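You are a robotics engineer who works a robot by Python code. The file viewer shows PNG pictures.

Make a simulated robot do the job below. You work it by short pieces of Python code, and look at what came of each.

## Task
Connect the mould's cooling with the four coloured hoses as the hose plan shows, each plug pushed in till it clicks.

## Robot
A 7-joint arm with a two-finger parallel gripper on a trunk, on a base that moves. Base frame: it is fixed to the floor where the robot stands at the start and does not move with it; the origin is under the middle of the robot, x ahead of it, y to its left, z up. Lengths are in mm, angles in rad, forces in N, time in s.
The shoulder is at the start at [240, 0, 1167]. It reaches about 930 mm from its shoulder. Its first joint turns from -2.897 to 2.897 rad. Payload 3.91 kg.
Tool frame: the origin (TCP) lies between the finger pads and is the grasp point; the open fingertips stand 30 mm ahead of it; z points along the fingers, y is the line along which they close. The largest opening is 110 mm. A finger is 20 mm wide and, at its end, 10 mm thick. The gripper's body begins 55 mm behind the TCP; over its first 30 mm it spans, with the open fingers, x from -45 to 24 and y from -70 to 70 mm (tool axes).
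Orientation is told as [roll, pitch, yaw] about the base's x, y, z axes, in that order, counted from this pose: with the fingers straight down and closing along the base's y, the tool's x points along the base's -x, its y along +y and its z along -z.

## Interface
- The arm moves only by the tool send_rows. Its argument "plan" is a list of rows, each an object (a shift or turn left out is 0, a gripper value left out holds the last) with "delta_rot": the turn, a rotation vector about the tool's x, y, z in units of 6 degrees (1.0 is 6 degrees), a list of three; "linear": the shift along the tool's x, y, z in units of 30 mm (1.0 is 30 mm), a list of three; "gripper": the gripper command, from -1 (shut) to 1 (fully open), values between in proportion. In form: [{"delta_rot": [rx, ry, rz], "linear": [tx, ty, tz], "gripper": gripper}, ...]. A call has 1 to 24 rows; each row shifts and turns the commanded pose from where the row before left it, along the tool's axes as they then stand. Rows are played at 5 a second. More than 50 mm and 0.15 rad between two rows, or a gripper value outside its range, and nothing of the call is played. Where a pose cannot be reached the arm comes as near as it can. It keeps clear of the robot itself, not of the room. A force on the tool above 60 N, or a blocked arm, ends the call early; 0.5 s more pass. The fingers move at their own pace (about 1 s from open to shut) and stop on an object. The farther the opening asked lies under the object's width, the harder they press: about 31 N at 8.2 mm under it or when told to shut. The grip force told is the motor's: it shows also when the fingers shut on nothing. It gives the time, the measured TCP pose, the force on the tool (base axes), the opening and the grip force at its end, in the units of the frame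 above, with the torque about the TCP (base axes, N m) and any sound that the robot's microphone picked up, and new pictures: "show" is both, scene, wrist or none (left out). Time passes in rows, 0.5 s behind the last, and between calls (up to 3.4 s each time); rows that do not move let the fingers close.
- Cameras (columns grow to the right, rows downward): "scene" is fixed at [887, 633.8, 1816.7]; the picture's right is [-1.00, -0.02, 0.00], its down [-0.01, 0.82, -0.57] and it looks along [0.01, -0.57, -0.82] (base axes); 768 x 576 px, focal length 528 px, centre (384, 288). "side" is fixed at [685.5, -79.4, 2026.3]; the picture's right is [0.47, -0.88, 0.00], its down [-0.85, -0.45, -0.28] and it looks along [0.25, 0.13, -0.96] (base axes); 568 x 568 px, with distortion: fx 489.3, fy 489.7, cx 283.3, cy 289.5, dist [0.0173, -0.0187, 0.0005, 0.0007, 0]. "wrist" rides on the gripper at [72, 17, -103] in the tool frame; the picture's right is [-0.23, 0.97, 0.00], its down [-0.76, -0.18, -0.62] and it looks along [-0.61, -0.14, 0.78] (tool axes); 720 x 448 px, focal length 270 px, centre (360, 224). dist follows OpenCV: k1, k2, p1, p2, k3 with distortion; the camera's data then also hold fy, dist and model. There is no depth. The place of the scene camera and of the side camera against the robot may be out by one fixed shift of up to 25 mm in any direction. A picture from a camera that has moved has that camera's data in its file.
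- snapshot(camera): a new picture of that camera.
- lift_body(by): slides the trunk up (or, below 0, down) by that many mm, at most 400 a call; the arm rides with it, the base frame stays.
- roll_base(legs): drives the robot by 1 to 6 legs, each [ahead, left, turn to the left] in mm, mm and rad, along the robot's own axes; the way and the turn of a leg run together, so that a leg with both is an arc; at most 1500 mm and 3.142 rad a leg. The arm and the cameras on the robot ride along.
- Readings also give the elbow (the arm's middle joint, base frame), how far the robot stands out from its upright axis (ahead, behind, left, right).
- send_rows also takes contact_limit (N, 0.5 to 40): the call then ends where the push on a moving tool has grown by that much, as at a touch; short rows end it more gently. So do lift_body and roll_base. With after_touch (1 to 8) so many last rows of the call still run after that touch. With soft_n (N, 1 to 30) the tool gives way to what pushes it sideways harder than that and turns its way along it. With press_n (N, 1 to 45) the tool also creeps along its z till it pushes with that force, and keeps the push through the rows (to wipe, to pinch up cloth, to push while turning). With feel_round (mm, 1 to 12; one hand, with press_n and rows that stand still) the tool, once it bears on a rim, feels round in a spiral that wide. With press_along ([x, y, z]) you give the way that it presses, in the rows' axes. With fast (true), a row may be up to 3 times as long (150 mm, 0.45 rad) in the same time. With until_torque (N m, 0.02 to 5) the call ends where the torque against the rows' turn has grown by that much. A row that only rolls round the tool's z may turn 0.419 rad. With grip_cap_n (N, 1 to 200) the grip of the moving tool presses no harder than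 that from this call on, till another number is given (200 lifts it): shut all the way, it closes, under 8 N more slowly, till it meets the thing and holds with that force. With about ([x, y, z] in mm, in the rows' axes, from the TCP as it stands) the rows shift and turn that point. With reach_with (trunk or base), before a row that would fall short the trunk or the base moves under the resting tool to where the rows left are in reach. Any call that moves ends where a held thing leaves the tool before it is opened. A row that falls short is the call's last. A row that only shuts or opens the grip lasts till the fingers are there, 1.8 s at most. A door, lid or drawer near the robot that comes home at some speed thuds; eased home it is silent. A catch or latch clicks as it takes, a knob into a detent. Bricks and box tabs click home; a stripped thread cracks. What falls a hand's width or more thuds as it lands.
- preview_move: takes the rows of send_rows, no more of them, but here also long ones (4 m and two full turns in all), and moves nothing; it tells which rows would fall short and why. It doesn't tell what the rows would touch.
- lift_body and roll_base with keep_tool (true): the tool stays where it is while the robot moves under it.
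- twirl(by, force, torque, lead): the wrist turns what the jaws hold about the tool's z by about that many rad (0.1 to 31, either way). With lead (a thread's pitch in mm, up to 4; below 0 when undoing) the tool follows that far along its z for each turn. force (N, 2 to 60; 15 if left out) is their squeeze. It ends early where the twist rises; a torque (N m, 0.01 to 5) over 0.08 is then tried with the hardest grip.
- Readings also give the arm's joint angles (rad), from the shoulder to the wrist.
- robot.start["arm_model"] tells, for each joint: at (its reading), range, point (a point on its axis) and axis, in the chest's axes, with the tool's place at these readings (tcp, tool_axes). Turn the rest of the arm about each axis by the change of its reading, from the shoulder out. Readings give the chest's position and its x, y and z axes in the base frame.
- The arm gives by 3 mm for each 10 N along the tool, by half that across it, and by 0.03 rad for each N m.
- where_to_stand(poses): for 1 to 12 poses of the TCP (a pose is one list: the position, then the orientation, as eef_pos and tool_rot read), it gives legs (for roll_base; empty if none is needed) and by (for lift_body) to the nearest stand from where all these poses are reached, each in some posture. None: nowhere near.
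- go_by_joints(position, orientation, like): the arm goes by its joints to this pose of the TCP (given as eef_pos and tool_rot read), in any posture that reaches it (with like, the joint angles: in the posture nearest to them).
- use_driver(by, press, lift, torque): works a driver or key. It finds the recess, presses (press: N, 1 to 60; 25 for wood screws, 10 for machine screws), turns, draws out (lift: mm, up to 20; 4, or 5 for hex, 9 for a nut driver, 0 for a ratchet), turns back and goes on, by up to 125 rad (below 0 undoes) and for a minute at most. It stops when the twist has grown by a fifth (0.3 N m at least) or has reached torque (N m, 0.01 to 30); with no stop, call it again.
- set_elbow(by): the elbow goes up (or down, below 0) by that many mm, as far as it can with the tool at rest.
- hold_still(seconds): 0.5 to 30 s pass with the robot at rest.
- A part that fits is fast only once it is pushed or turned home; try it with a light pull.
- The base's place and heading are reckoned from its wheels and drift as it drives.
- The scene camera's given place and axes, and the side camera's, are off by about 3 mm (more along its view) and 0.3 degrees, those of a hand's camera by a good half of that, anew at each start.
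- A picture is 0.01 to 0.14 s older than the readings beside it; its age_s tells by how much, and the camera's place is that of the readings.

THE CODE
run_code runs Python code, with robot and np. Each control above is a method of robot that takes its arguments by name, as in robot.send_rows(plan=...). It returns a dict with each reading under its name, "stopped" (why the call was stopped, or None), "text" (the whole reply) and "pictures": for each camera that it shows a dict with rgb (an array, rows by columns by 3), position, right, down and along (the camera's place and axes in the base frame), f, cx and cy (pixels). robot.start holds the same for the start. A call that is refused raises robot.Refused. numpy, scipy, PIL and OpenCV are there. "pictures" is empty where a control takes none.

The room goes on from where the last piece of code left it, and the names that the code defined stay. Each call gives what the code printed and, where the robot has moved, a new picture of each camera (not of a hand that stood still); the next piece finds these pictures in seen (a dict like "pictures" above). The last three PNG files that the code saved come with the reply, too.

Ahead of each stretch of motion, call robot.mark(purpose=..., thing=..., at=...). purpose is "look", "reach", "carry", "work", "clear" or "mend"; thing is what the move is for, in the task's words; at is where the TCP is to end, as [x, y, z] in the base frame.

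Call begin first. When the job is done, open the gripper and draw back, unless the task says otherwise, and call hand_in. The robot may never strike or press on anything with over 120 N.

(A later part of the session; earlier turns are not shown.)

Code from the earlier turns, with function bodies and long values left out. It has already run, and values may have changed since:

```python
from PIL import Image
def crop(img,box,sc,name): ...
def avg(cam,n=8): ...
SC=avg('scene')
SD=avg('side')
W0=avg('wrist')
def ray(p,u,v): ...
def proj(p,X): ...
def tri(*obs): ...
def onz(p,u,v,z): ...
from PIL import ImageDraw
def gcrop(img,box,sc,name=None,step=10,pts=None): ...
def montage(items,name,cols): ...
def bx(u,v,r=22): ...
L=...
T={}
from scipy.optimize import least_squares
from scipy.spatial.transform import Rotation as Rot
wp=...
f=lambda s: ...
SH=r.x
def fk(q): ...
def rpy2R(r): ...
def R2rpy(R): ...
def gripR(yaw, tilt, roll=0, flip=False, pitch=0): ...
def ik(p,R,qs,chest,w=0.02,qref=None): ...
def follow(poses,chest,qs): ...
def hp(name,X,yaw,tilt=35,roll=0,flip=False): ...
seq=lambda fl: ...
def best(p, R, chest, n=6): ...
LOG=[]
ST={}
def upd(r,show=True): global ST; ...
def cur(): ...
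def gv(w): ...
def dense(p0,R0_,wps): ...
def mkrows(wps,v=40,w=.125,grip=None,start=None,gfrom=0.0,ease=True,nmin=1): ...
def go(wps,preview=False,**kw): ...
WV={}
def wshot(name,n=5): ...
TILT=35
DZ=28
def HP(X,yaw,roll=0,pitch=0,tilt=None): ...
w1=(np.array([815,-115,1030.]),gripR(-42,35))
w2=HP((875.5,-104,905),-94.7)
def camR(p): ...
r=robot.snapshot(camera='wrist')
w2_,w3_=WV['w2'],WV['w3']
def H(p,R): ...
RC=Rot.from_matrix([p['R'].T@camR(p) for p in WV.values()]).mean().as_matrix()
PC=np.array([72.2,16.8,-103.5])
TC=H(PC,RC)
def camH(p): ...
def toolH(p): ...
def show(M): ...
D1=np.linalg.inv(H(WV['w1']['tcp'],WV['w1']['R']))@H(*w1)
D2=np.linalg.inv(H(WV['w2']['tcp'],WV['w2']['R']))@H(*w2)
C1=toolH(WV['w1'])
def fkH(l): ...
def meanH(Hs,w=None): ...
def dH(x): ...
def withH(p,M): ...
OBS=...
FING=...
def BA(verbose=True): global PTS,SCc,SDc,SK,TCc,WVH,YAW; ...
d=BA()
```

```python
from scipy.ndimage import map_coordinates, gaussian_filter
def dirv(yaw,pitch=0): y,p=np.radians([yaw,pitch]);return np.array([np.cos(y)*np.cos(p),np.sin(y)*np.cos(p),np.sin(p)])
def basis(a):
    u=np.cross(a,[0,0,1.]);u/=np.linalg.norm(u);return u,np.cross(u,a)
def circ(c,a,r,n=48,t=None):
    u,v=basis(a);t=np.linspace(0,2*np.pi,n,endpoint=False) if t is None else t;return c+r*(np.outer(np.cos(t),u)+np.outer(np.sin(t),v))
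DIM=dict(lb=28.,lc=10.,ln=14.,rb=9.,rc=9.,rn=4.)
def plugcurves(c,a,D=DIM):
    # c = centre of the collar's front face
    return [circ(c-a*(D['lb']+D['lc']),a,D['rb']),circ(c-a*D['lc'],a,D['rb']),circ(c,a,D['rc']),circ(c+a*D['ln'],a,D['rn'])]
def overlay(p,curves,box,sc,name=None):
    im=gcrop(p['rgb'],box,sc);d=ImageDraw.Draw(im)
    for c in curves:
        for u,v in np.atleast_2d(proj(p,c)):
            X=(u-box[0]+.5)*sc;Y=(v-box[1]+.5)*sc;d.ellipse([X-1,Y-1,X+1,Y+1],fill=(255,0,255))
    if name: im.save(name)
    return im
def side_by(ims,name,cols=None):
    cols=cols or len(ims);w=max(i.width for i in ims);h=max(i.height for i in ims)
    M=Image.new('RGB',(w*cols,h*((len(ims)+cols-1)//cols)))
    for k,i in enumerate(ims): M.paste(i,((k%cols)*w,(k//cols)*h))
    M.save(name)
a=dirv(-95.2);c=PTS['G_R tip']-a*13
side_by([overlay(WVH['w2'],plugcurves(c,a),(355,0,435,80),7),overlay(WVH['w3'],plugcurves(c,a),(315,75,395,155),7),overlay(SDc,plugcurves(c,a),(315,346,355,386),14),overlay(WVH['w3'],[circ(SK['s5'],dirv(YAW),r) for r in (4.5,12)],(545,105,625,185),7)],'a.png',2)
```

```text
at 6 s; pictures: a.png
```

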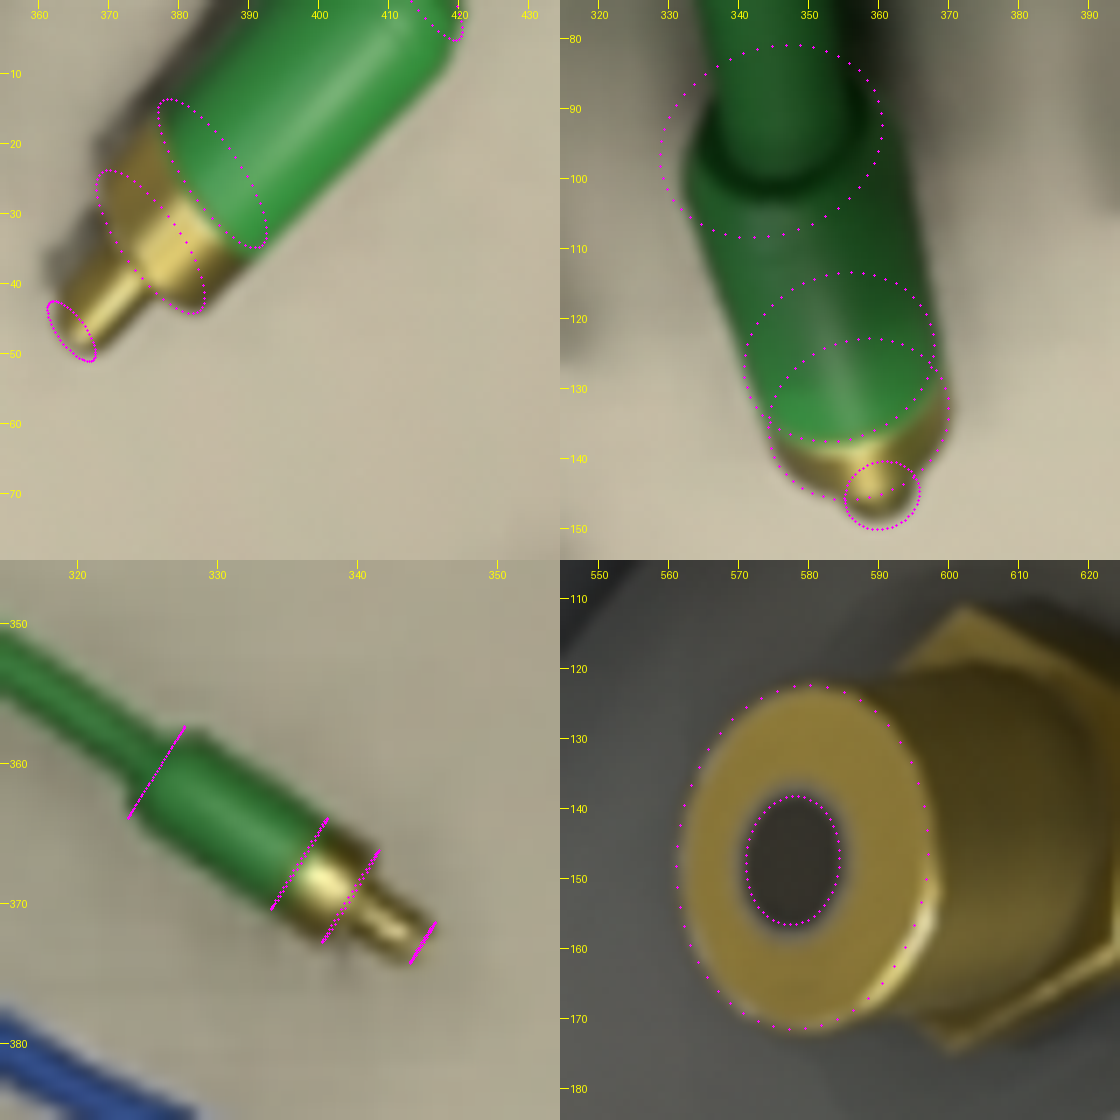

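```python
def sil_t(p,c,a,r):
    u,v=basis(a);o=p['position']-c;x,y=o@u,o@v;d=np.hypot(x,y);t0=np.arctan2(y,x);h=np.arccos(r/d);return t0,h
def plugsamples(p,c,a,D,feat):
    out=[];t0,h=sil_t(p,c,a,D['rb']);u,v=basis(a)
    def line(s0,s1,r,n,sg):
        t0,h=sil_t(p,c,a,r);t=t0+sg*h;return c+np.outer(np.linspace(s0,s1,n),a)+r*(np.cos(t)*u+np.sin(t)*v)
    for f_ in feat:
        if f_=='b+': out.append(line(-D['lb']-D['lc']+4,-D['lc']-1,D['rb'],12,1))
        if f_=='b-': out.append(line(-D['lb']-D['lc']+4,-D['lc']-1,D['rb'],12,-1))
        if f_=='n+': out.append(line(4,D['ln']-3,D['rn'],5,1))
        if f_=='n-': out.append(line(4,D['ln']-3,D['rn'],5,-1))
        if f_=='arc': out.append(circ(c-a*D['lc'],a,D['rb'],t=t0+np.linspace(-.8,.8,16)*h))
        if f_=='c+': out.append(circ(c,a,D['rc'],t=t0+np.linspace(.45,.95,6)*h))
        if f_=='c-': out.append(circ(c,a,D['rc'],t=t0-np.linspace(.45,.95,6)*h))
        if f_=='cc': out.append(circ(c,a,D['rc'],t=t0+np.linspace(-.9,.9,16)*h))
        if f_=='tip': out.append(circ(c+a*D['ln'],a,D['rn']*.8,t=t0+np.linspace(-.5,.5,5)*h))
        if f_=='back': out.append(circ(c-a*(D['lb']+D['lc']),a,D.get('rk',7.),t=t0+np.linspace(-.8,.8,12)*h))
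    return out
def edges(p,curves,rng,mode=None):
    img=np.sqrt(p['rgb'].astype(float)+4);res=[]
    for ci,c in enumerate(curves):
        uv=proj(p,c);t=np.gradient(uv,axis=0);t/=np.linalg.norm(t,axis=1)[:,None];n=np.stack([-t[:,1],t[:,0]],1)
        s=np.arange(-rng-.75,rng+.76,.25);xy=uv[:,None]+s[None,:,None]*n[:,None]
        pr=np.stack([map_coordinates(img[...,k],[xy[...,1],xy[...,0]],order=1,mode='nearest') for k in range(3)],-1)
        if mode and mode[ci]=='chroma': pr=pr/pr.sum(-1,keepdims=True)*60
        g=np.linalg.norm(pr[:,6:]-pr[:,:-6],axis=-1);sm=s[3:-3];k=g.argmax(1)
        ok=(k>0)&(k<g.shape[1]-1)&(g.max(1)>.5)&(uv[:,1]>2)&(uv[:,1]<img.shape[0]-3)&(uv[:,0]>2)&(uv[:,0]<img.shape[1]-3)
        wg=np.clip(g-.75*g.max(1,keepdims=True),0,None)*(np.abs(sm[None]-sm[k][:,None])<1.6);off=(wg*sm).sum(1)/(wg.sum(1)+1e-9)
        res.append((uv+off[:,None]*n,n,ok))
    return res
def efit(model,x0,views,prior,rngs=(3,2,1.5,1.5),sig=.5):
    # model(x,view index)->curves ; prior(x)->residuals
    x=np.array(x0,float)
    for rng in rngs:
        E=[edges(p,model(x,i),rng,m) for i,(p,m) in enumerate(views)]
        def f(x):
            r=[]
            for i,(p,m) in enumerate(views):
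                for c,(q,n,ok) in zip(model(x,i),E[i]): r.append((((proj(p,c)-q)*n).sum(1)/sig)[ok])
            return np.concatenate(r+[np.atleast_1d(prior(x))])
        s=least_squares(f,x,loss='cauchy');x=s.x
    try: sd=np.sqrt(np.diag(np.linalg.inv(s.jac.T@s.jac)))
    except Exception: sd=None
    return x,sd,np.median(np.abs(s.fun))*sig,E
fe=[['b+','b-','arc','c+','c-','n+','n-','tip'],['b+','b-','arc','c+','c-','tip','back']];vs=[WVH['w2'],WVH['w3']]
def mod(x,i):
    D=dict(lb=x[5],lc=x[6],ln=x[7],rb=x[8],rc=x[9],rn=x[10],rk=x[11]);return plugsamples(vs[i],x[:3],dirv(x[3],x[4]),D,fe[i])
x0=np.array(list(c)+[-95.2,0,27,10,13,8.7,8.7,3.8,7])
x,sd,m,E=efit(mod,x0,[(v,['chroma' if k=='arc' else None for k in f_]) for v,f_ in zip(vs,fe)],lambda x:(x-x0)/np.array([2,2,2,3,2,3,2,2,1,1,1,1]))
print(x,sd,m)
side_by([overlay(vs[0],mod(x,0),(355,0,435,80),7),overlay(vs[1],mod(x,1),(315,75,395,155),7)],'a.png')
```

```text
[ 872.7  -131.7   859.85  -96.68   -0.77   29.64    9.71   14.21    9.02    9.02    4.31    6.85] [0.09 0.27 0.15 0.2  0.52 0.64 0.3  0.46 0.07 0.15 0.15 0.32] 0.14153476784512453
at 6 s; pictures: a.png
```

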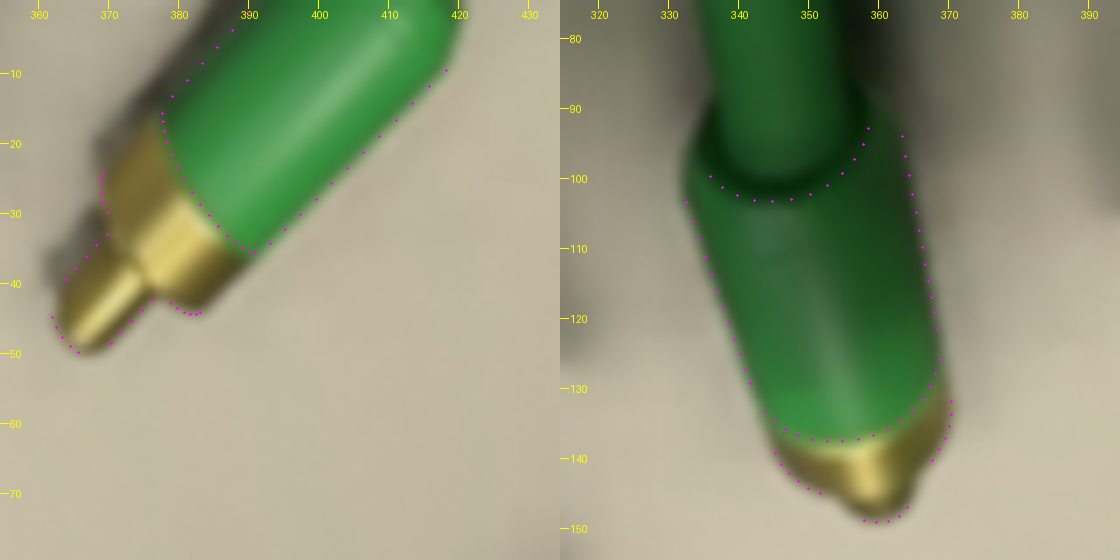

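```python
DIM=dict(lb=30.,lc=10.,ln=14.,rb=9.,rc=9.,rn=4.2,rk=6.9)
ZP=859.8;HB=20
EST=WV['w3']['H']@dH(d['v']['w3'])
def cur(): return EST[:3,3].copy(),EST[:3,:3].copy()
def rowsH(rows):
    M=np.eye(4)
    for r in rows: M=M@H(np.array(r.get('linear',[0,0,0]))*30.,Rot.from_rotvec(np.array(r.get('delta_rot',[0,0,0]))*np.radians(6)).as_matrix())
    return M
def send(rows,**ex):
    global EST
    pred=EST@rowsH(rows)
    r=upd(robot.send_rows(plan=rows,**ex))
    Hs=[H(r['eef_pos'],rpy2R(r['tool_rot'])),fkH(r),toolH(robot.snapshot(camera='wrist')['pictures']['wrist'])];w=[1,1,1]
    m=meanH(Hs)
    if not r['stopped'] and 'press_n' not in ex and np.linalg.norm(m[:3,3]-pred[:3,3])<3: Hs.append(pred);w.append(1.5)
    EST=meanH(Hs,w);print('   est',show(EST),'meas-pred',m[:3,3]-pred[:3,3])
    return r
def go(wps,preview=False,tail=[],**kw):
    ex={k:kw.pop(k) for k in ('contact_limit',) if k in kw}
    rows=mkrows(wps,**kw)+tail
    if preview:
        print(len(rows),'rows',robot.preview_move(plan=rows[:24])['text']);return
    for i in range(0,len(rows),24):
        r=send(rows[i:i+24],**ex)
        if r['stopped']: print('STOPPED',r['stopped']);break
    return r
def wshot(name,n=5):
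    p=avg('wrist',n);p['H']=EST.copy();p['width']=ST['width'];WV[name]=p;WVH[name]=withH(p,EST@TCc);return WVH[name]
cG=x[:3].copy();cG[2]=ZP;aG=dirv(x[3])
g=HP(cG-aG*HB,x[3])
robot.mark(purpose='reach',thing='green hose, right plug',at=[float(v) for v in g[0]])
go([g],v=18,grip=34,tail=[{'linear':[0,0,0]},{'gripper':-1}])
p=wshot('g1')
overlay(p,plugcurves(cG,aG,DIM),(310,120,420,240),8,'a.png')
```

```text
t: 8.5 | eef_pos: [877.3, -94.5, 882.5] | tool_rot: [-0.005, -0.611, -1.688] | ft_force: [0.1, 0.3, 0.1] | mean force: [-0.19, 0.13, -0.25] | torque: [-0.01, -0.03, -0.01] | width: 17.4 | grip_force: 31.5 | joint angles: [-0.799, 1.178, 1.45, 1.492, -1.702, -1.347, 1.077] | elbow: [586.6, 216.2, 1035.2] | joints allow a turn about the tool's z of: [1.92, -4.538] | chest position: [228.0, -0.4, 1168.2]
   est [877.26 -94.81 882.3   -0.16 -35.   -96.73] meas-pred [ 0.53  1.61 -0.66]
at 9 s; pictures: scene, wrist, side, a.png
```

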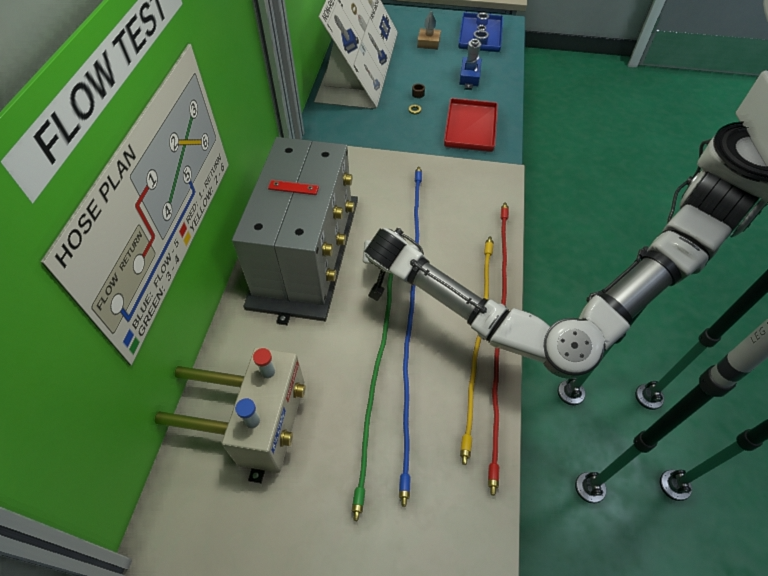

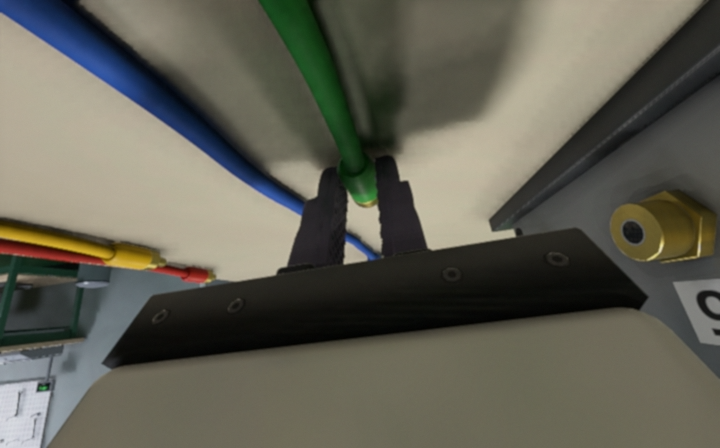

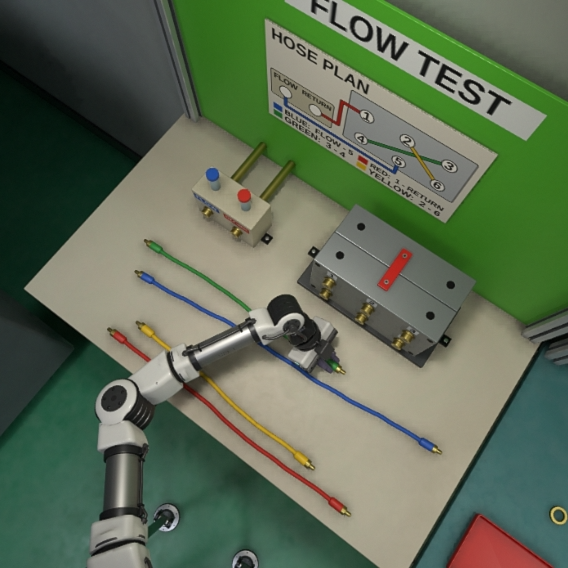

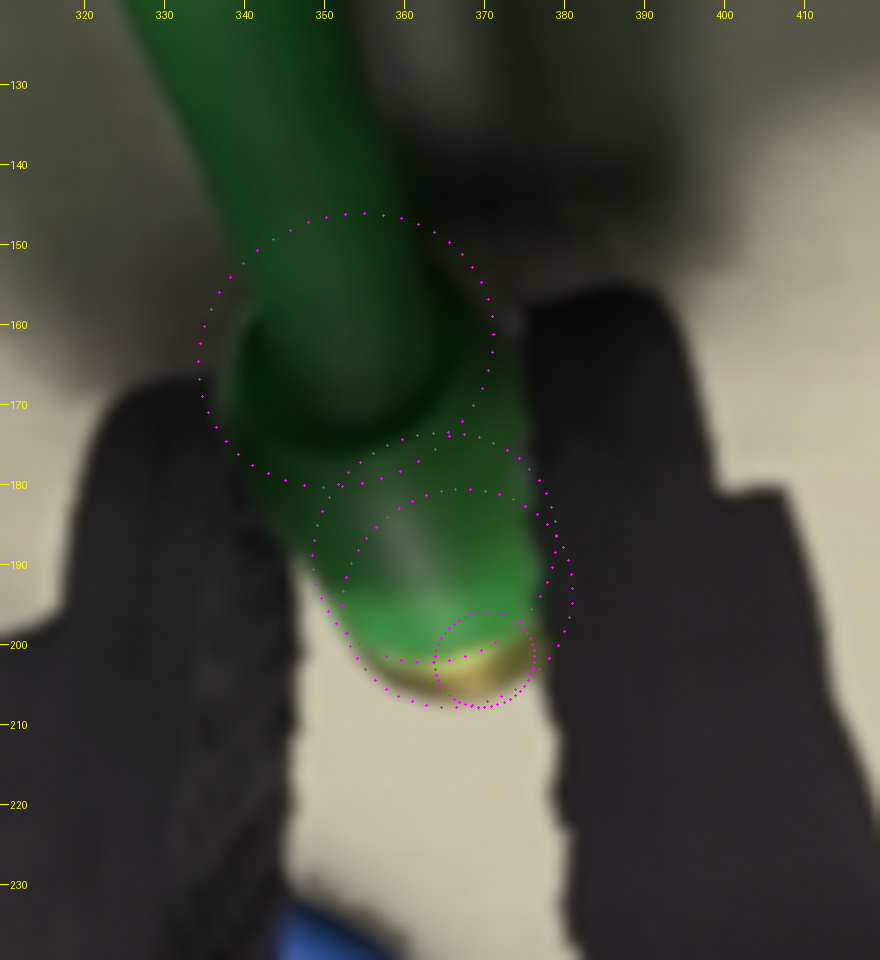

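```python
NS=dirv(YAW);ES=np.array([-NS[1],NS[0],0]);Z=np.array([0,0,1.])
def front(k,gap,roll=0,up=0,lat=0): return HP(SK[k]-NS*(HB+14+gap)+Z*up+ES*lat,YAW,roll)
f3=front('s3',14)
robot.mark(purpose='carry',thing='green hose, right plug to socket 3',at=[float(v) for v in front('s3',-14)[0]])
wps=[HP((875,-120,895),-90),HP((884,-175,970),-48),HP(SK['s3']-NS*66+ES*4,-15),f3]
go(wps,v=32,w=.12)
p=wshot('i3')
def inhand(): 
    p_,R=cur();a=R@np.array([-np.cos(np.radians(TILT)),0,np.sin(np.radians(TILT))]);return p_+R[:,2]*DZ+a*HB,a
c,a=inhand()
overlay(p,plugcurves(c,a,DIM)+[circ(SK['s3'],NS,r) for r in (4.5,12)],(310,130,420,250),8,'a.png')
```

```text
t: 12.3 | eef_pos: [908.1, -210.0, 1017.3] | tool_rot: [0.005, -0.608, -0.152] | ft_force: [0.2, 0.6, -0.7] | torque: [0.02, -0.01, -0.07] | width: 17.4 | grip_force: 31.0 | joint angles: [-0.494, 1.436, 1.422, 1.799, -0.923, -1.478, -1.112] | elbow: [659.3, 137.6, 1125.0] | joints allow a turn about the tool's z of: [4.363, -3.665] | chest position: [228.5, -0.8, 1170.2]
   est [ 907.74 -209.56 1017.8     0.18  -34.89   -8.7 ] meas-pred [ 1.2  -0.48 -0.57]
at 12 s; pictures: scene, wrist, side, a.png
```

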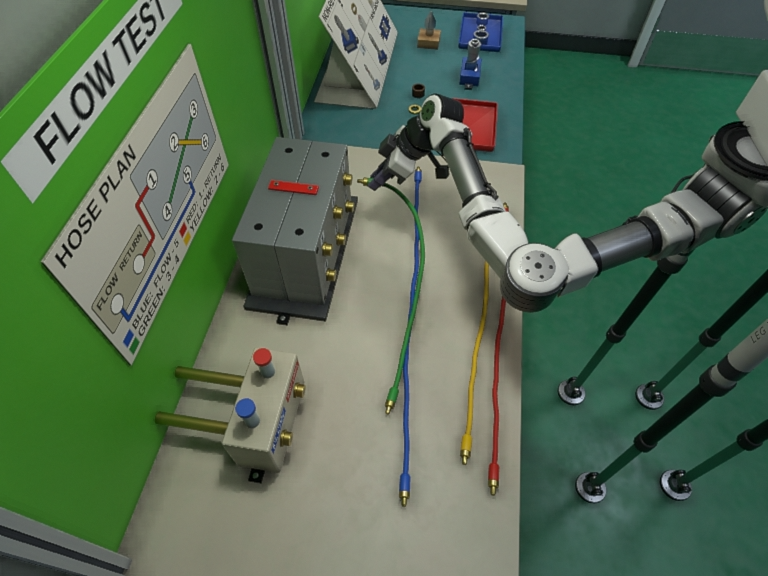

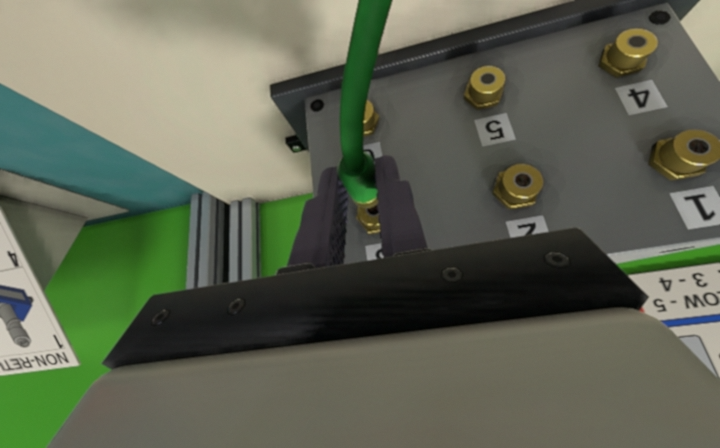

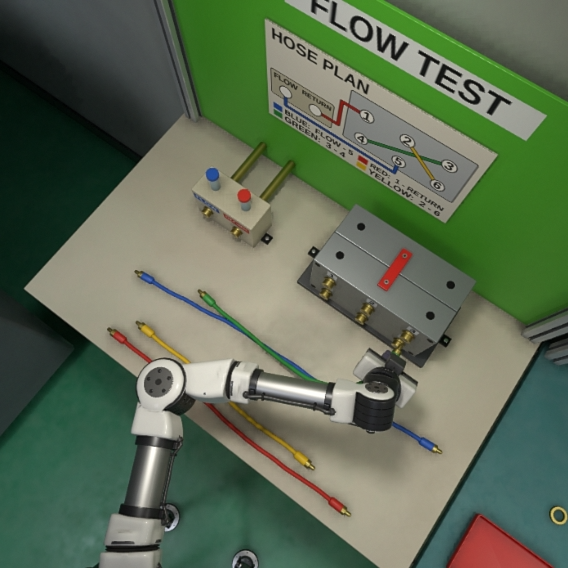

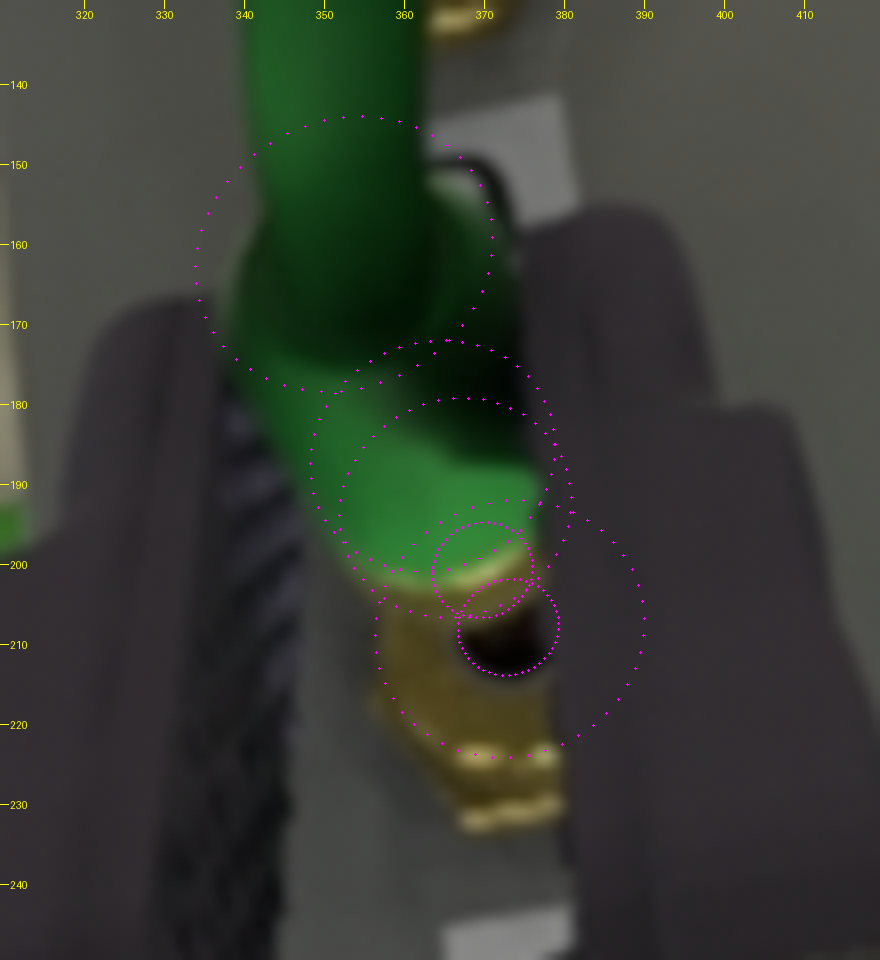

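```python
def sockobs(p,k,tt=None):
    def mod(x,i): return [circ(SK[k]+ES*x[0]+Z*x[1],NS,x[2],t=np.linspace(0,2*np.pi,32,endpoint=False) if tt is None else tt)]
    x,sd,m,E=efit(mod,[0,0,4.9],[(p,None)],lambda x:np.array([x[0]/5,x[1]/5,(x[2]-4.9)/.5]),rngs=(3,2.5,1.5,1.5))
    return proj(p,SK[k]+ES*x[0]+Z*x[1]),x,m,mod(x,0)
def addsocks(name,ks,fig=None):
    global OBS
    p=WVH[name];ims=[];OBS=[o for o in OBS if not(o[0]==name and o[1] in ks)]
    for k in ks:
        uv,x,m,cv=sockobs(p,k);print(name,k,uv,x,round(m,2));OBS.append((name,k,uv[0],uv[1],.3))
        ims.append(overlay(p,cv,bx(int(uv[0]),int(uv[1]),20),6))
    if fig: side_by(ims,fig)
addsocks('w2',['s1','s2','s4','s5']);addsocks('w3',['s5'])
addsocks('g1',['s5']);addsocks('i3',['s1','s2','s4','s5'],'a.png')
OBS+=[('i3','ch',317.3,105,.6),('i3','s3',372.9,208,.5)]
d=BA();NS=dirv(YAW);ES=np.array([-NS[1],NS[0],0])
def fitheld(name,feat=('arc','cc','back','b+'),fig='b.png',sock=None):
    p=withH(WV[name],TCc);th=np.radians(TILT)
    def pose(x):
        t=th+np.radians(x[3]);a0=np.array([-np.cos(th),0,np.sin(th)]);up=np.array([-np.sin(th),0,-np.cos(th)])
        a=np.array([-np.cos(t),0,np.sin(t)])*np.cos(np.radians(x[4]))+np.array([0,1,0])*np.sin(np.radians(x[4]))
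        return np.array([0,x[1],DZ])+a0*x[0]+up*x[2]+a*HB,a
    def mod(x,i):
        c,a=pose(x);t0,h=sil_t(p,c,a,9);u,v=basis(a);out=[]
        out.append(circ(c-a*10,a,9,t=t0+np.linspace(*RNG,16)));out.append(circ(c,a,9,t=t0+np.linspace(*RNG,16)))
        out.append(circ(c-a*40,a,DIM['rk'],t=t0+np.linspace(-1,1,16)))
        return out
    x,sd,m,E=efit(mod,np.zeros(5),[(p,['chroma',None,None])],lambda x:x/np.array([1,.4,1,1.5,.5]),rngs=(2,1.5,1.5))
    c,a=pose(x);print('held: fwd,y,up,pitchdown,yaw',x,'sd',sd,round(m,2))
    overlay(p,mod(x,0),(325,145,395,225),9,fig);return c,a
RNG=(-.9,.7)
cg,ag=fitheld('g1');ci,ai=fitheld('i3')
print(cg+14*ag,ci+14*ai)
Mh=camH(WVH['i3'])@np.linalg.inv(TCc);print(show(Mh))
for c_,a_ in ((cg,ag),(ci,ai)):
    tip=Mh[:3,:3]@(c_+14*a_)+Mh[:3,3];e=tip-SK['s3'];print('tip vs socket',e@NS,e@ES,e[2])
```

```text
w2 s1 [658.91 143.72] [-0.02  0.21  4.31] 0.24
w2 s2 [501.71 197.79] [-0.09  0.17  3.94] 0.06
w2 s4 [607.54  47.31] [-0.13  0.11  4.67] 0.04
w2 s5 [477.35 119.34] [-0.09  0.08  4.54] 0.04
w3 s5 [577.54 147.76] [-0.07  0.08  4.7 ] 0.06
g1 s5 [632.04 231.82] [ 0.31 -0.63  4.59] 0.09
i3 s1 [698.24 145.89] [0.06 0.13 4.5 ] 0.08
i3 s2 [522.5  179.74] [-0.01  0.31  4.39] 0.07
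i3 s4 [636.76  41.11] [-0.26  0.16  4.75] 0.07
i3 s5 [487.35  78.18] [-0.21  0.39  4.58] 0.05
rms 0.31640230413007636
tc [ 0.22  0.79  2.01  0.03 -0.09 -0.07]
sc [ 0.6   1.29 -1.66  0.14  0.08  0.17]
sd [1.56 0.11 0.48 0.03 0.09 0.1 ]
sh [ -0.46   0.84 -13.87]
fg [ 0.96 29.97  9.33]
g [ 985.32 -120.08  910.53   -8.51   99.92   84.84   -0.39  362.96   90.43    0.25]
sd g [0.6  0.65 0.68 0.18 0.39 0.35 1.79 2.09 2.17 1.28] tc [0.37 0.48 0.77 0.1  0.13 0.09]
{'g1': array([-0.25, -0.02, -0.26, -0.01, -0.  ,  0.01]), 'i3': array([ 0.07, -0.07,  0.08,  0.  ,  0.06,  0.04]), 'w0': array([ 0.37,  0.26,  0.23,  0.08,  0.06, -0.11]), 'w1': array([-0.02, -0.12,  0.11,  0.04,  0.02,  0.03]), 'w2': array([-0.09,  0.21, -0.22, -0.02, -0.04, -0.05]), 'w3': array([ 0.15,  0.02,  0.23,  0.01, -0.02, -0.02])}
cam in tool [  70.33   16.59 -102.42]
held: fwd,y,up,pitchdown,yaw [0.25 0.15 0.68 1.07 0.18] sd [1.02 0.16 0.44 0.29 0.31] 0.15
held: fwd,y,up,pitchdown,yaw [ 0.28 -0.04  0.49 -0.76  0.59] sd [1.01 0.18 0.44 0.39 0.5 ] 0.42
[-28.07   0.25  47.61] [-28.62   0.31  46.88]
[ 907.72 -209.63 1017.69    0.2   -34.83   -8.74]
tip vs socket -13.262470506948569 0.09323358696755557 -0.7240447229529536
tip vs socket -13.229700108130219 0.14616304279640494 0.17961306495396911
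at 12 s; pictures: a.png, b.png
```

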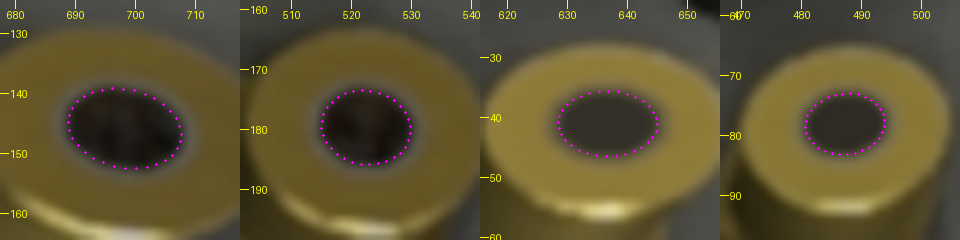

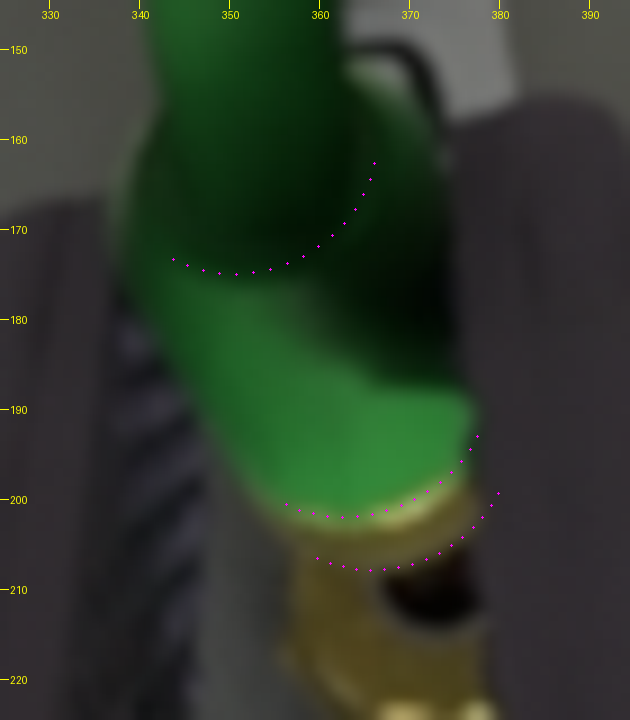

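```python
def along(dist,n,extra=np.zeros(3)):
    p_,R=cur();rows=[]
    for i in range(n):
        v=NS*dist/n+(extra/2 if i<2 else 0);rows.append({'linear':[float(a) for a in R.T@v/30]})
    return rows
def depth(k,c=None,a=None):
    if c is None: c,a=CH,AH
    tip=EST[:3,:3]@(c+14*a)+EST[:3,3];e=tip-SK[k];F=np.array(ST.get('mean force',ST['ft_force']))
    print('   tip depth,lat,up',np.array([e@NS,e@ES,e[2]]),'F',np.array([F@NS,F@ES,F[2]]));return np.array([e@NS,e@ES,e[2]])
CH,AH=(cg+ci)/2,(ag+ai)/2;EST=Mh.copy()
robot.mark(purpose='work',thing='green hose, push plug into socket 3',at=[float(v) for v in front('s3',-14)[0]])
r=send(along(20,5,Z*.3),contact_limit=10);depth('s3')
if not r['stopped']:
    r=send(along(11.5,5),contact_limit=28);depth('s3')
```

```text
t: 13.7 | eef_pos: [925.3, -213.0, 1017.5] | tool_rot: [0.007, -0.604, -0.152] | ft_force: [-3.4, 2.7, 0.7] | torque: [0.07, 0.02, 0.09] | width: 17.4 | grip_force: 30.9 | joint angles: [-0.464, 1.438, 1.414, 1.728, -0.927, -1.463, -1.077] | elbow: [666.2, 130.1, 1130.2] | joints allow a turn about the tool's z of: [4.363, -3.665] | chest position: [228.2, -0.5, 1170.2]
   est [ 926.33 -212.6  1017.85    0.35  -34.71   -8.71] meas-pred [-1.75 -0.02 -0.21]
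   tip depth,lat,up [ 5.55  0.08 -0.22] F [-3.76  2.17  0.7 ]
t: 15.2 | eef_pos: [934.9, -212.7, 1018.4] | tool_rot: [0.009, -0.597, -0.154] | ft_force: [-13.5, 5.9, 0.5] | torque: [0.14, 0.22, 0.16] | width: 17.4 | grip_force: 30.7 | joint angles: [-0.449, 1.457, 1.419, 1.686, -0.951, -1.445, -1.059] | elbow: [665.8, 124.5, 1132.3] | joints allow a turn about the tool's z of: [4.189, -3.665] | chest position: [226.4, 0.9, 1166.5] | heard: snap
   est [ 934.02 -212.89 1018.21    0.52  -34.2    -8.83] meas-pred [-3.69  1.42  0.36]
   tip depth,lat,up [12.99  0.98 -0.3 ] F [-14.22   3.84   0.5 ]
at 15 s; pictures: scene, wrist, side
```

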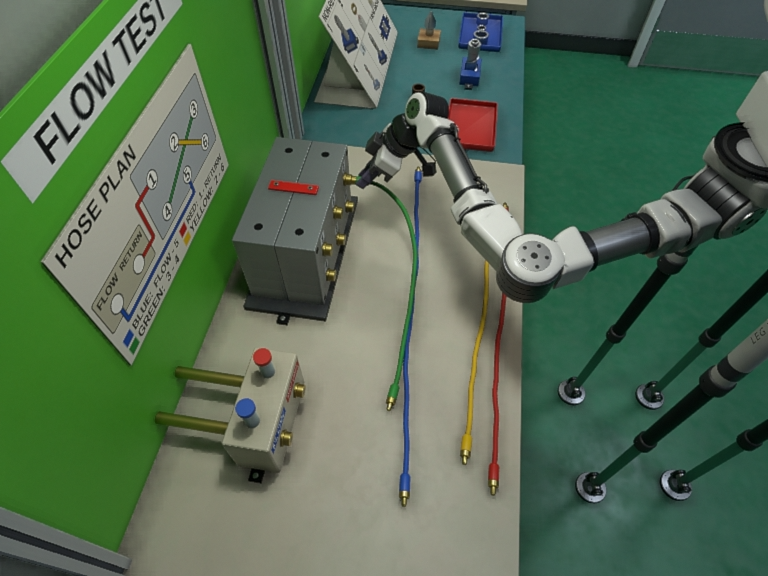

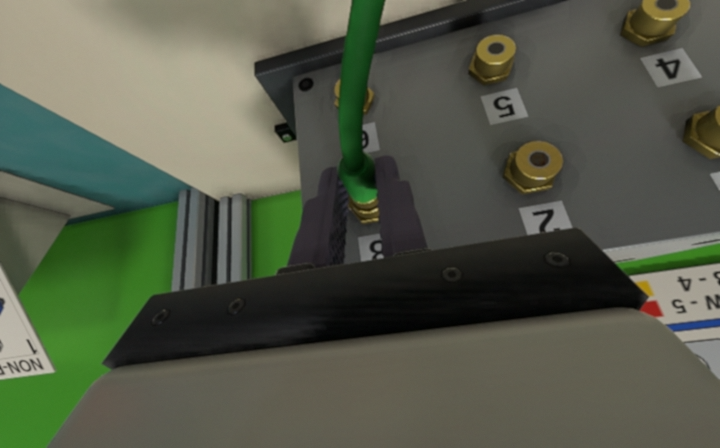

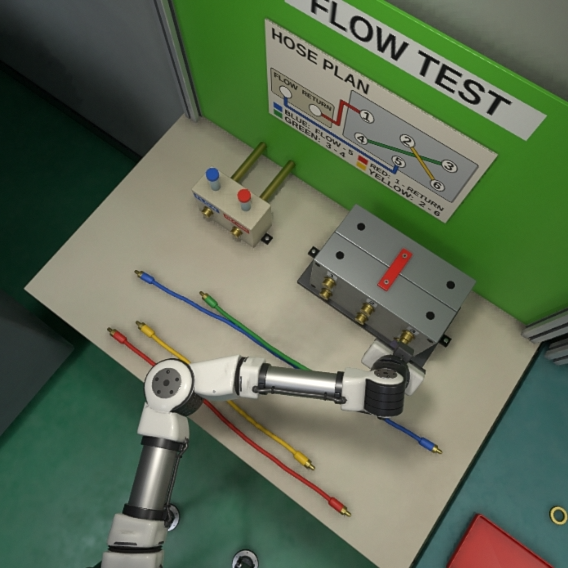

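```python
robot.mark(purpose='work',thing='green hose, light pull on plug in socket 3',at=[float(v) for v in front('s3',-12)[0]])
r=send(along(-7.5,3)+[{'linear':[0,0,0]}]*2);depth('s3')
p=wshot('p3');c,a=inhand()
side_by([overlay(p,plugcurves(c,a,DIM)[1:3]+[circ(SK['s3'],NS,12)],(330,150,410,240),8),gcrop(avg('scene',4)['rgb'],(330,150,400,220),10)],'a.png')
```

```text
t: 16.3 | eef_pos: [934.6, -214.2, 1018.4] | tool_rot: [0.007, -0.617, -0.149] | ft_force: [6.5, 0.9, -0.4] | mean force: [6.39, 1.03, -0.39] | torque: [0.04, -0.11, 0.02] | width: 17.4 | grip_force: 31.1 | joint angles: [-0.457, 1.452, 1.422, 1.707, -0.927, -1.442, -1.077] | elbow: [666.6, 129.4, 1127.7] | joints allow a turn about the tool's z of: [4.363, -3.665] | chest position: [229.8, -0.6, 1167.2]
   est [ 933.92 -213.99 1017.65    0.44  -35.33   -8.53] meas-pred [ 7.32 -2.22 -0.56]
   tip depth,lat,up [13.51  0.05  0.13] F [ 6.17  1.96 -0.39]
at 16 s; pictures: scene, wrist, side, a.png
```

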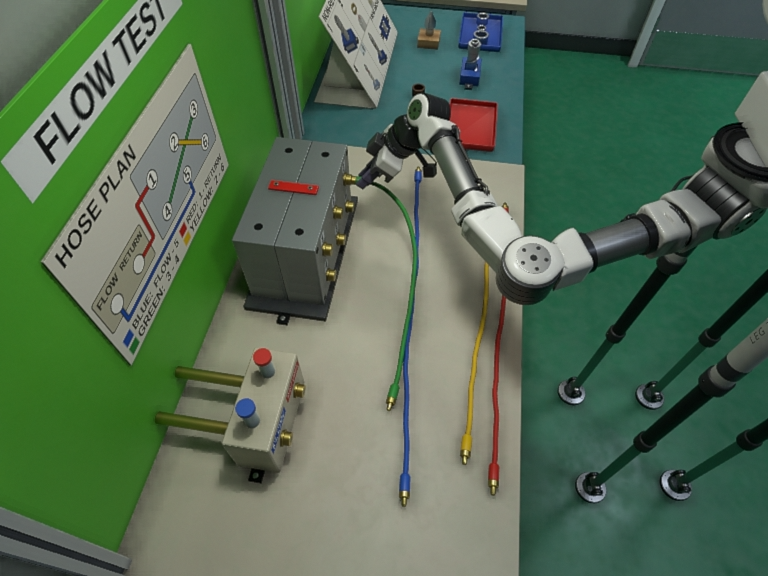

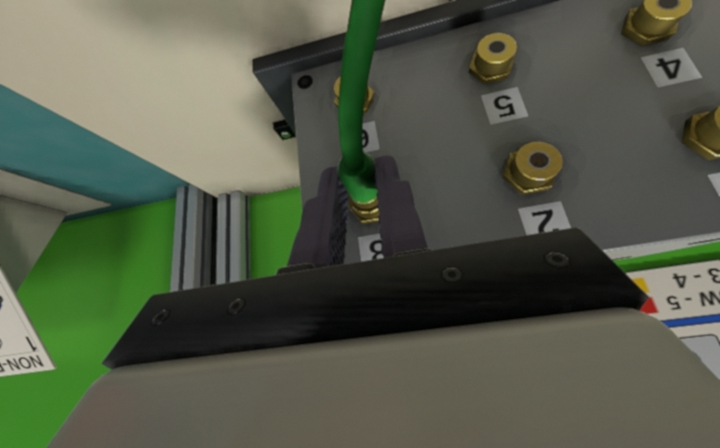

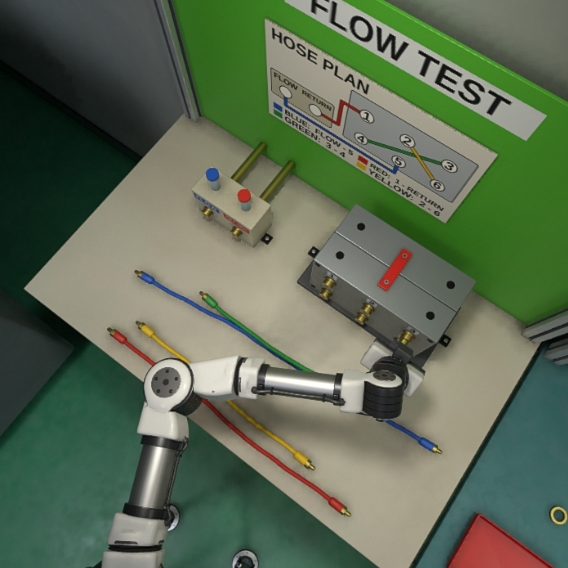

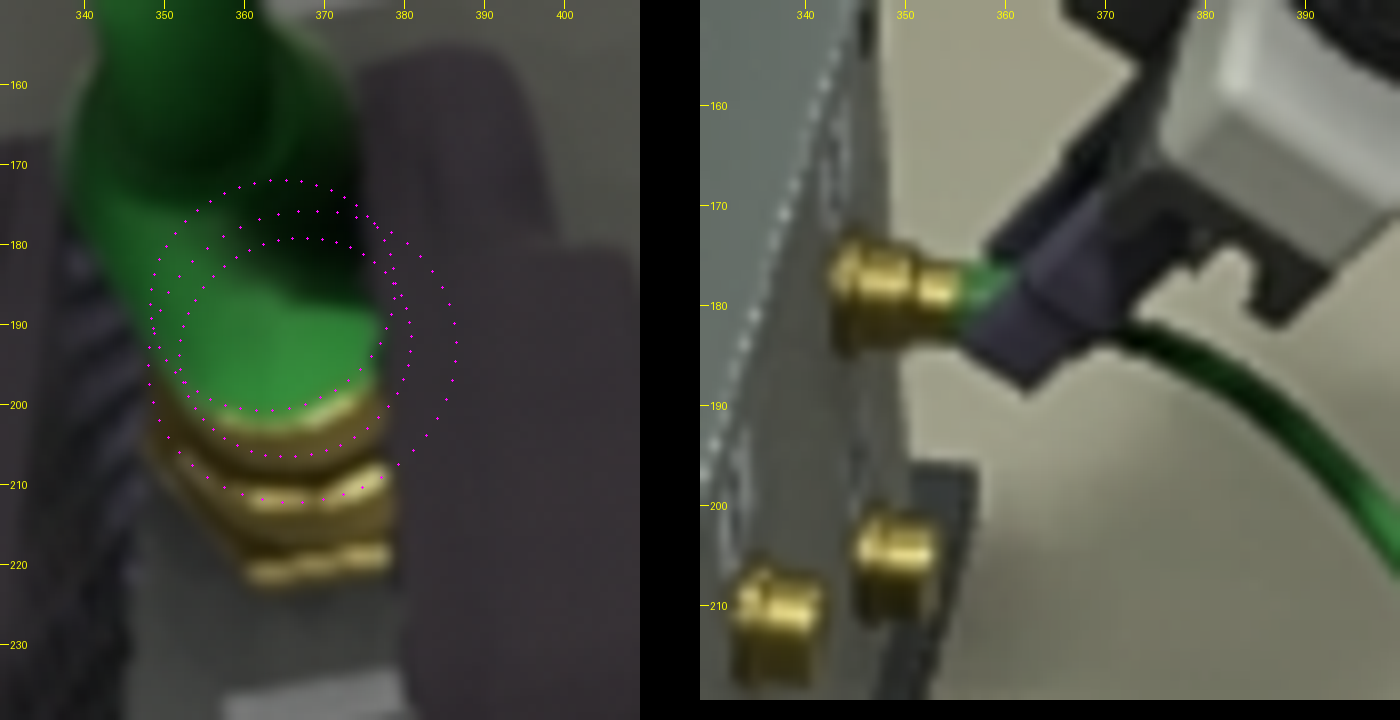

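```python
def fixed():
    global FS,FD
    FS=dict(SCc);FS['rgb']=avg('scene',5)['rgb'];FD=dict(SDc);FD['rgb']=avg('side',5)['rgb']
def findplug(tip,back,cam='side',use=('side','scene'),fig='a.png',zs=1.0):
    P=FD if cam=='side' else FS
    t=onz(P,*tip,ZP);b=onz(P,*back,ZP);a=(t-b)/np.linalg.norm(t-b);yaw=np.degrees(np.arctan2(a[1],a[0]));c=(t+b)/2+a*13
    vs=[{'side':FD,'scene':FS}[u] for u in use];fe=['b+','b-','arc','n+','n-']
    x0=np.array([*c,yaw,0])
    mod=lambda x,i:plugsamples(vs[i],x[:3],dirv(x[3],x[4]),DIM,fe)
    x,sd,m,E=efit(mod,x0,[(v,['chroma','chroma','chroma',None,None]) for v in vs],lambda x:(x-x0)/np.array([4,4,zs,5,2*zs]),rngs=(2,1.5,1.5,1),sig=.3)
    print('plug',x,'sd',sd,round(m,2))
    ims=[]
    for v in (FD,FS):
        u=proj(v,x[:3]-dirv(x[3])*13).astype(int);ims.append(overlay(v,plugcurves(x[:3],dirv(x[3],x[4]),DIM),bx(u[0],u[1],28),9))
    side_by(ims,fig);return x
fixed()
xg=findplug((199,291),(215,304))
```

```text
plug [880.17 241.49 874.58  84.2   64.41] sd [0.14 0.22 0.63 1.33 0.7 ] 0.14
at 16 s; pictures: a.png
```

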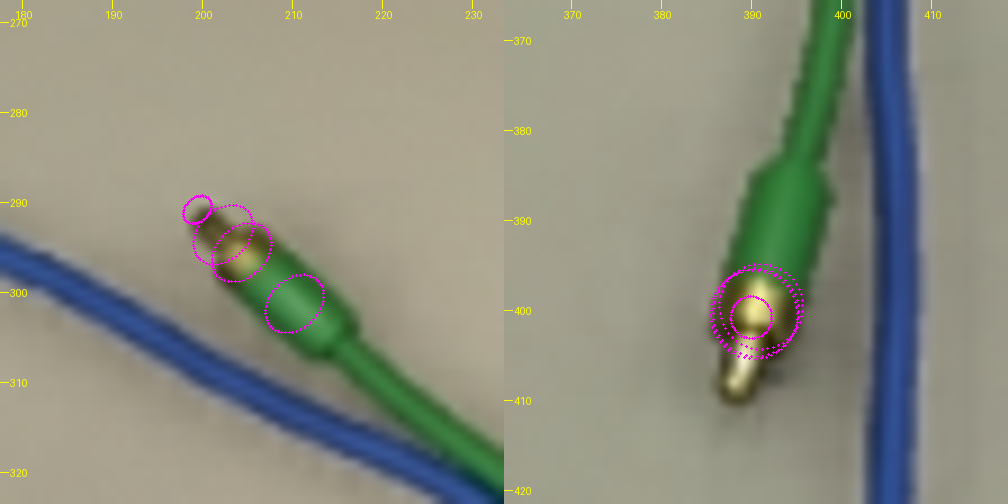

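```python
def efit(model,x0,views,prior,rngs=(3,2,1.5,1.5),sig=.5):
    x=np.array(x0,float)
    for rng in rngs:
        E=[edges(p,model(x,i),rng,m) for i,(p,m) in enumerate(views)]
        def f(x):
            r=[]
            for i,(p,m) in enumerate(views):
                for c,(q,n,ok) in zip(model(x,i),E[i]): r.append((((proj(p,c)-q)*n).sum(1)/sig)[ok])
            r=np.concatenate(r);r=np.sign(r)*np.sqrt(np.log1p(r*r))*.6
            return np.concatenate([r,np.atleast_1d(prior(x))])
        s=least_squares(f,x);x=s.x
    try: sd=np.sqrt(np.diag(np.linalg.inv(s.jac.T@s.jac)))
    except Exception: sd=None
    return x,sd,np.median(np.abs(s.fun))*sig/.6,E
xg=findplug((199.3,291.2),(215,304.6))
print(tri((FD,199.3,291.2),(FS,388.2,409.3)),tri((FD,215,304.6),(FS,394.5,386.5)))
```

```text
plug [880.45 240.21 859.47  75.49   0.58] sd [0.29 0.38 0.65 0.78 1.91] 0.18
(array([883.91, 254.29, 863.22]), [0.0, 0.0]) (array([872.76, 205.11, 857.27]), [0.7, 0.7])
at 16 s; pictures: a.png
```

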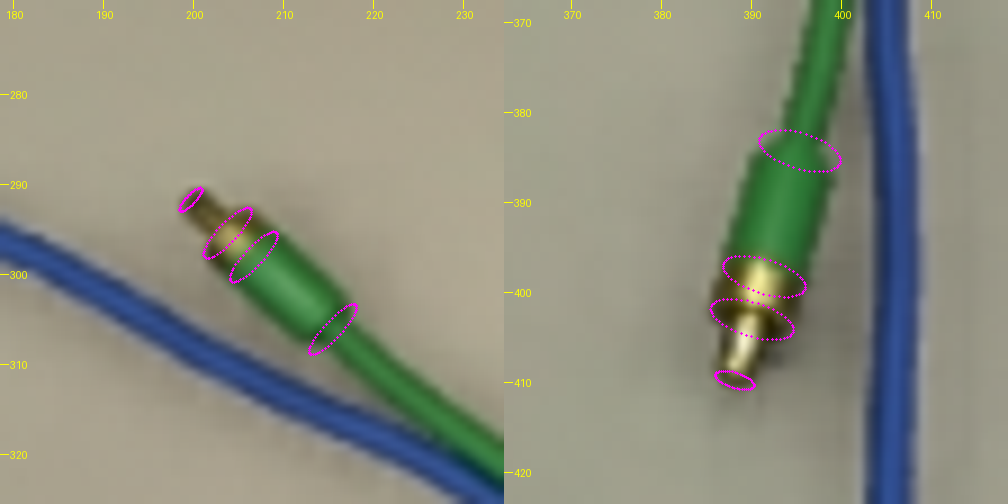

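```python
def release(w=36):
    global EST
    r=send([{'gripper':gv(w)}]);return r
def back(dist,up=0):
    p_,R=cur();return p_-R[:,2]*dist+Z*up,R
hG=xg[:3]-dirv(xg[3])*HB;hG[2]=ZP
pre=HP(hG+Z*38-dirv(xg[3])*3,xg[3])
wps=[back(32,8),HP((895,-130,1040),8),HP((875,90,985),55),pre]
go(wps,preview=True)
robot.mark(purpose='clear',thing='green hose, plug in socket 3',at=[float(v) for v in wps[0][0]])
release()
robot.mark(purpose='reach',thing='green hose, left plug',at=[float(v) for v in HP(hG,xg[3])[0]])
wps[0]=back(32,8)
go(wps,grip=24,gfrom=.4,v=42,w=.13)
p=wshot('pg2')
def refine(name,x0,fig='a.png',fe=('b+','b-','arc','c+','c-','back'),zs=.5):
    p=WVH[name];x0=np.array(x0,float);x0[2]=ZP;x0[4]=0
    mod=lambda x,i:plugsamples(p,x[:3],dirv(x[3],x[4]),DIM,fe)
    x,sd,m,E=efit(mod,x0,[(p,['chroma' if k=='arc' else None for k in fe])],lambda x:(x-x0)/np.array([2,2,zs,2,2*zs]),rngs=(4,3,2,1.5))
    print('refined',x,'sd',sd,round(m,2));u=proj(p,x[:3]-dirv(x[3])*15).astype(int)
    overlay(p,mod(x,0),bx(u[0],u[1],70),6,fig);return x
xg2=refine('pg2',xg)
```

```text
16 rows every row is in reach
t: 17.5 | eef_pos: [932.0, -212.9, 1017.9] | tool_rot: [0.007, -0.615, -0.149] | ft_force: [0.4, -0.4, -1.0] | mean force: [0.79, 0.16, -0.97] | torque: [-0.01, 0.04, 0.01] | width: 35.4 | grip_force: 0.0 | joint angles: [-0.457, 1.452, 1.421, 1.707, -0.929, -1.443, -1.077] | elbow: [666.6, 129.4, 1127.7] | joints allow a turn about the tool's z of: [4.363, -3.665] | chest position: [229.3, -0.6, 1167.3]
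   est [ 932.86 -213.44 1017.64    0.41  -35.25   -8.51] meas-pred [-1.59  0.84 -0.01]
t: 21.1 | eef_pos: [868.6, 203.8, 921.9] | tool_rot: [0.01, -0.608, 1.307] | ft_force: [-0.5, -0.3, 0.3] | torque: [0.02, 0.0, 0.0] | width: 23.7 | grip_force: 0.0 | joint angles: [-1.03, 1.501, 1.712, 1.707, -0.934, -1.707, -1.998] | elbow: [543.5, 290.0, 1139.3] | joints allow a turn about the tool's z of: [5.236, -1.396] | chest position: [227.4, -0.1, 1169.8]
   est [869.33 203.2  921.45   0.4  -34.91  75.11] meas-pred [-2.    1.21  1.08]
refined [881.42 240.43 859.86  75.02  -0.6 ] sd [0.31 0.73 0.42 0.4  0.56] 0.22
at 21 s; pictures: scene, wrist, side, a.png
```

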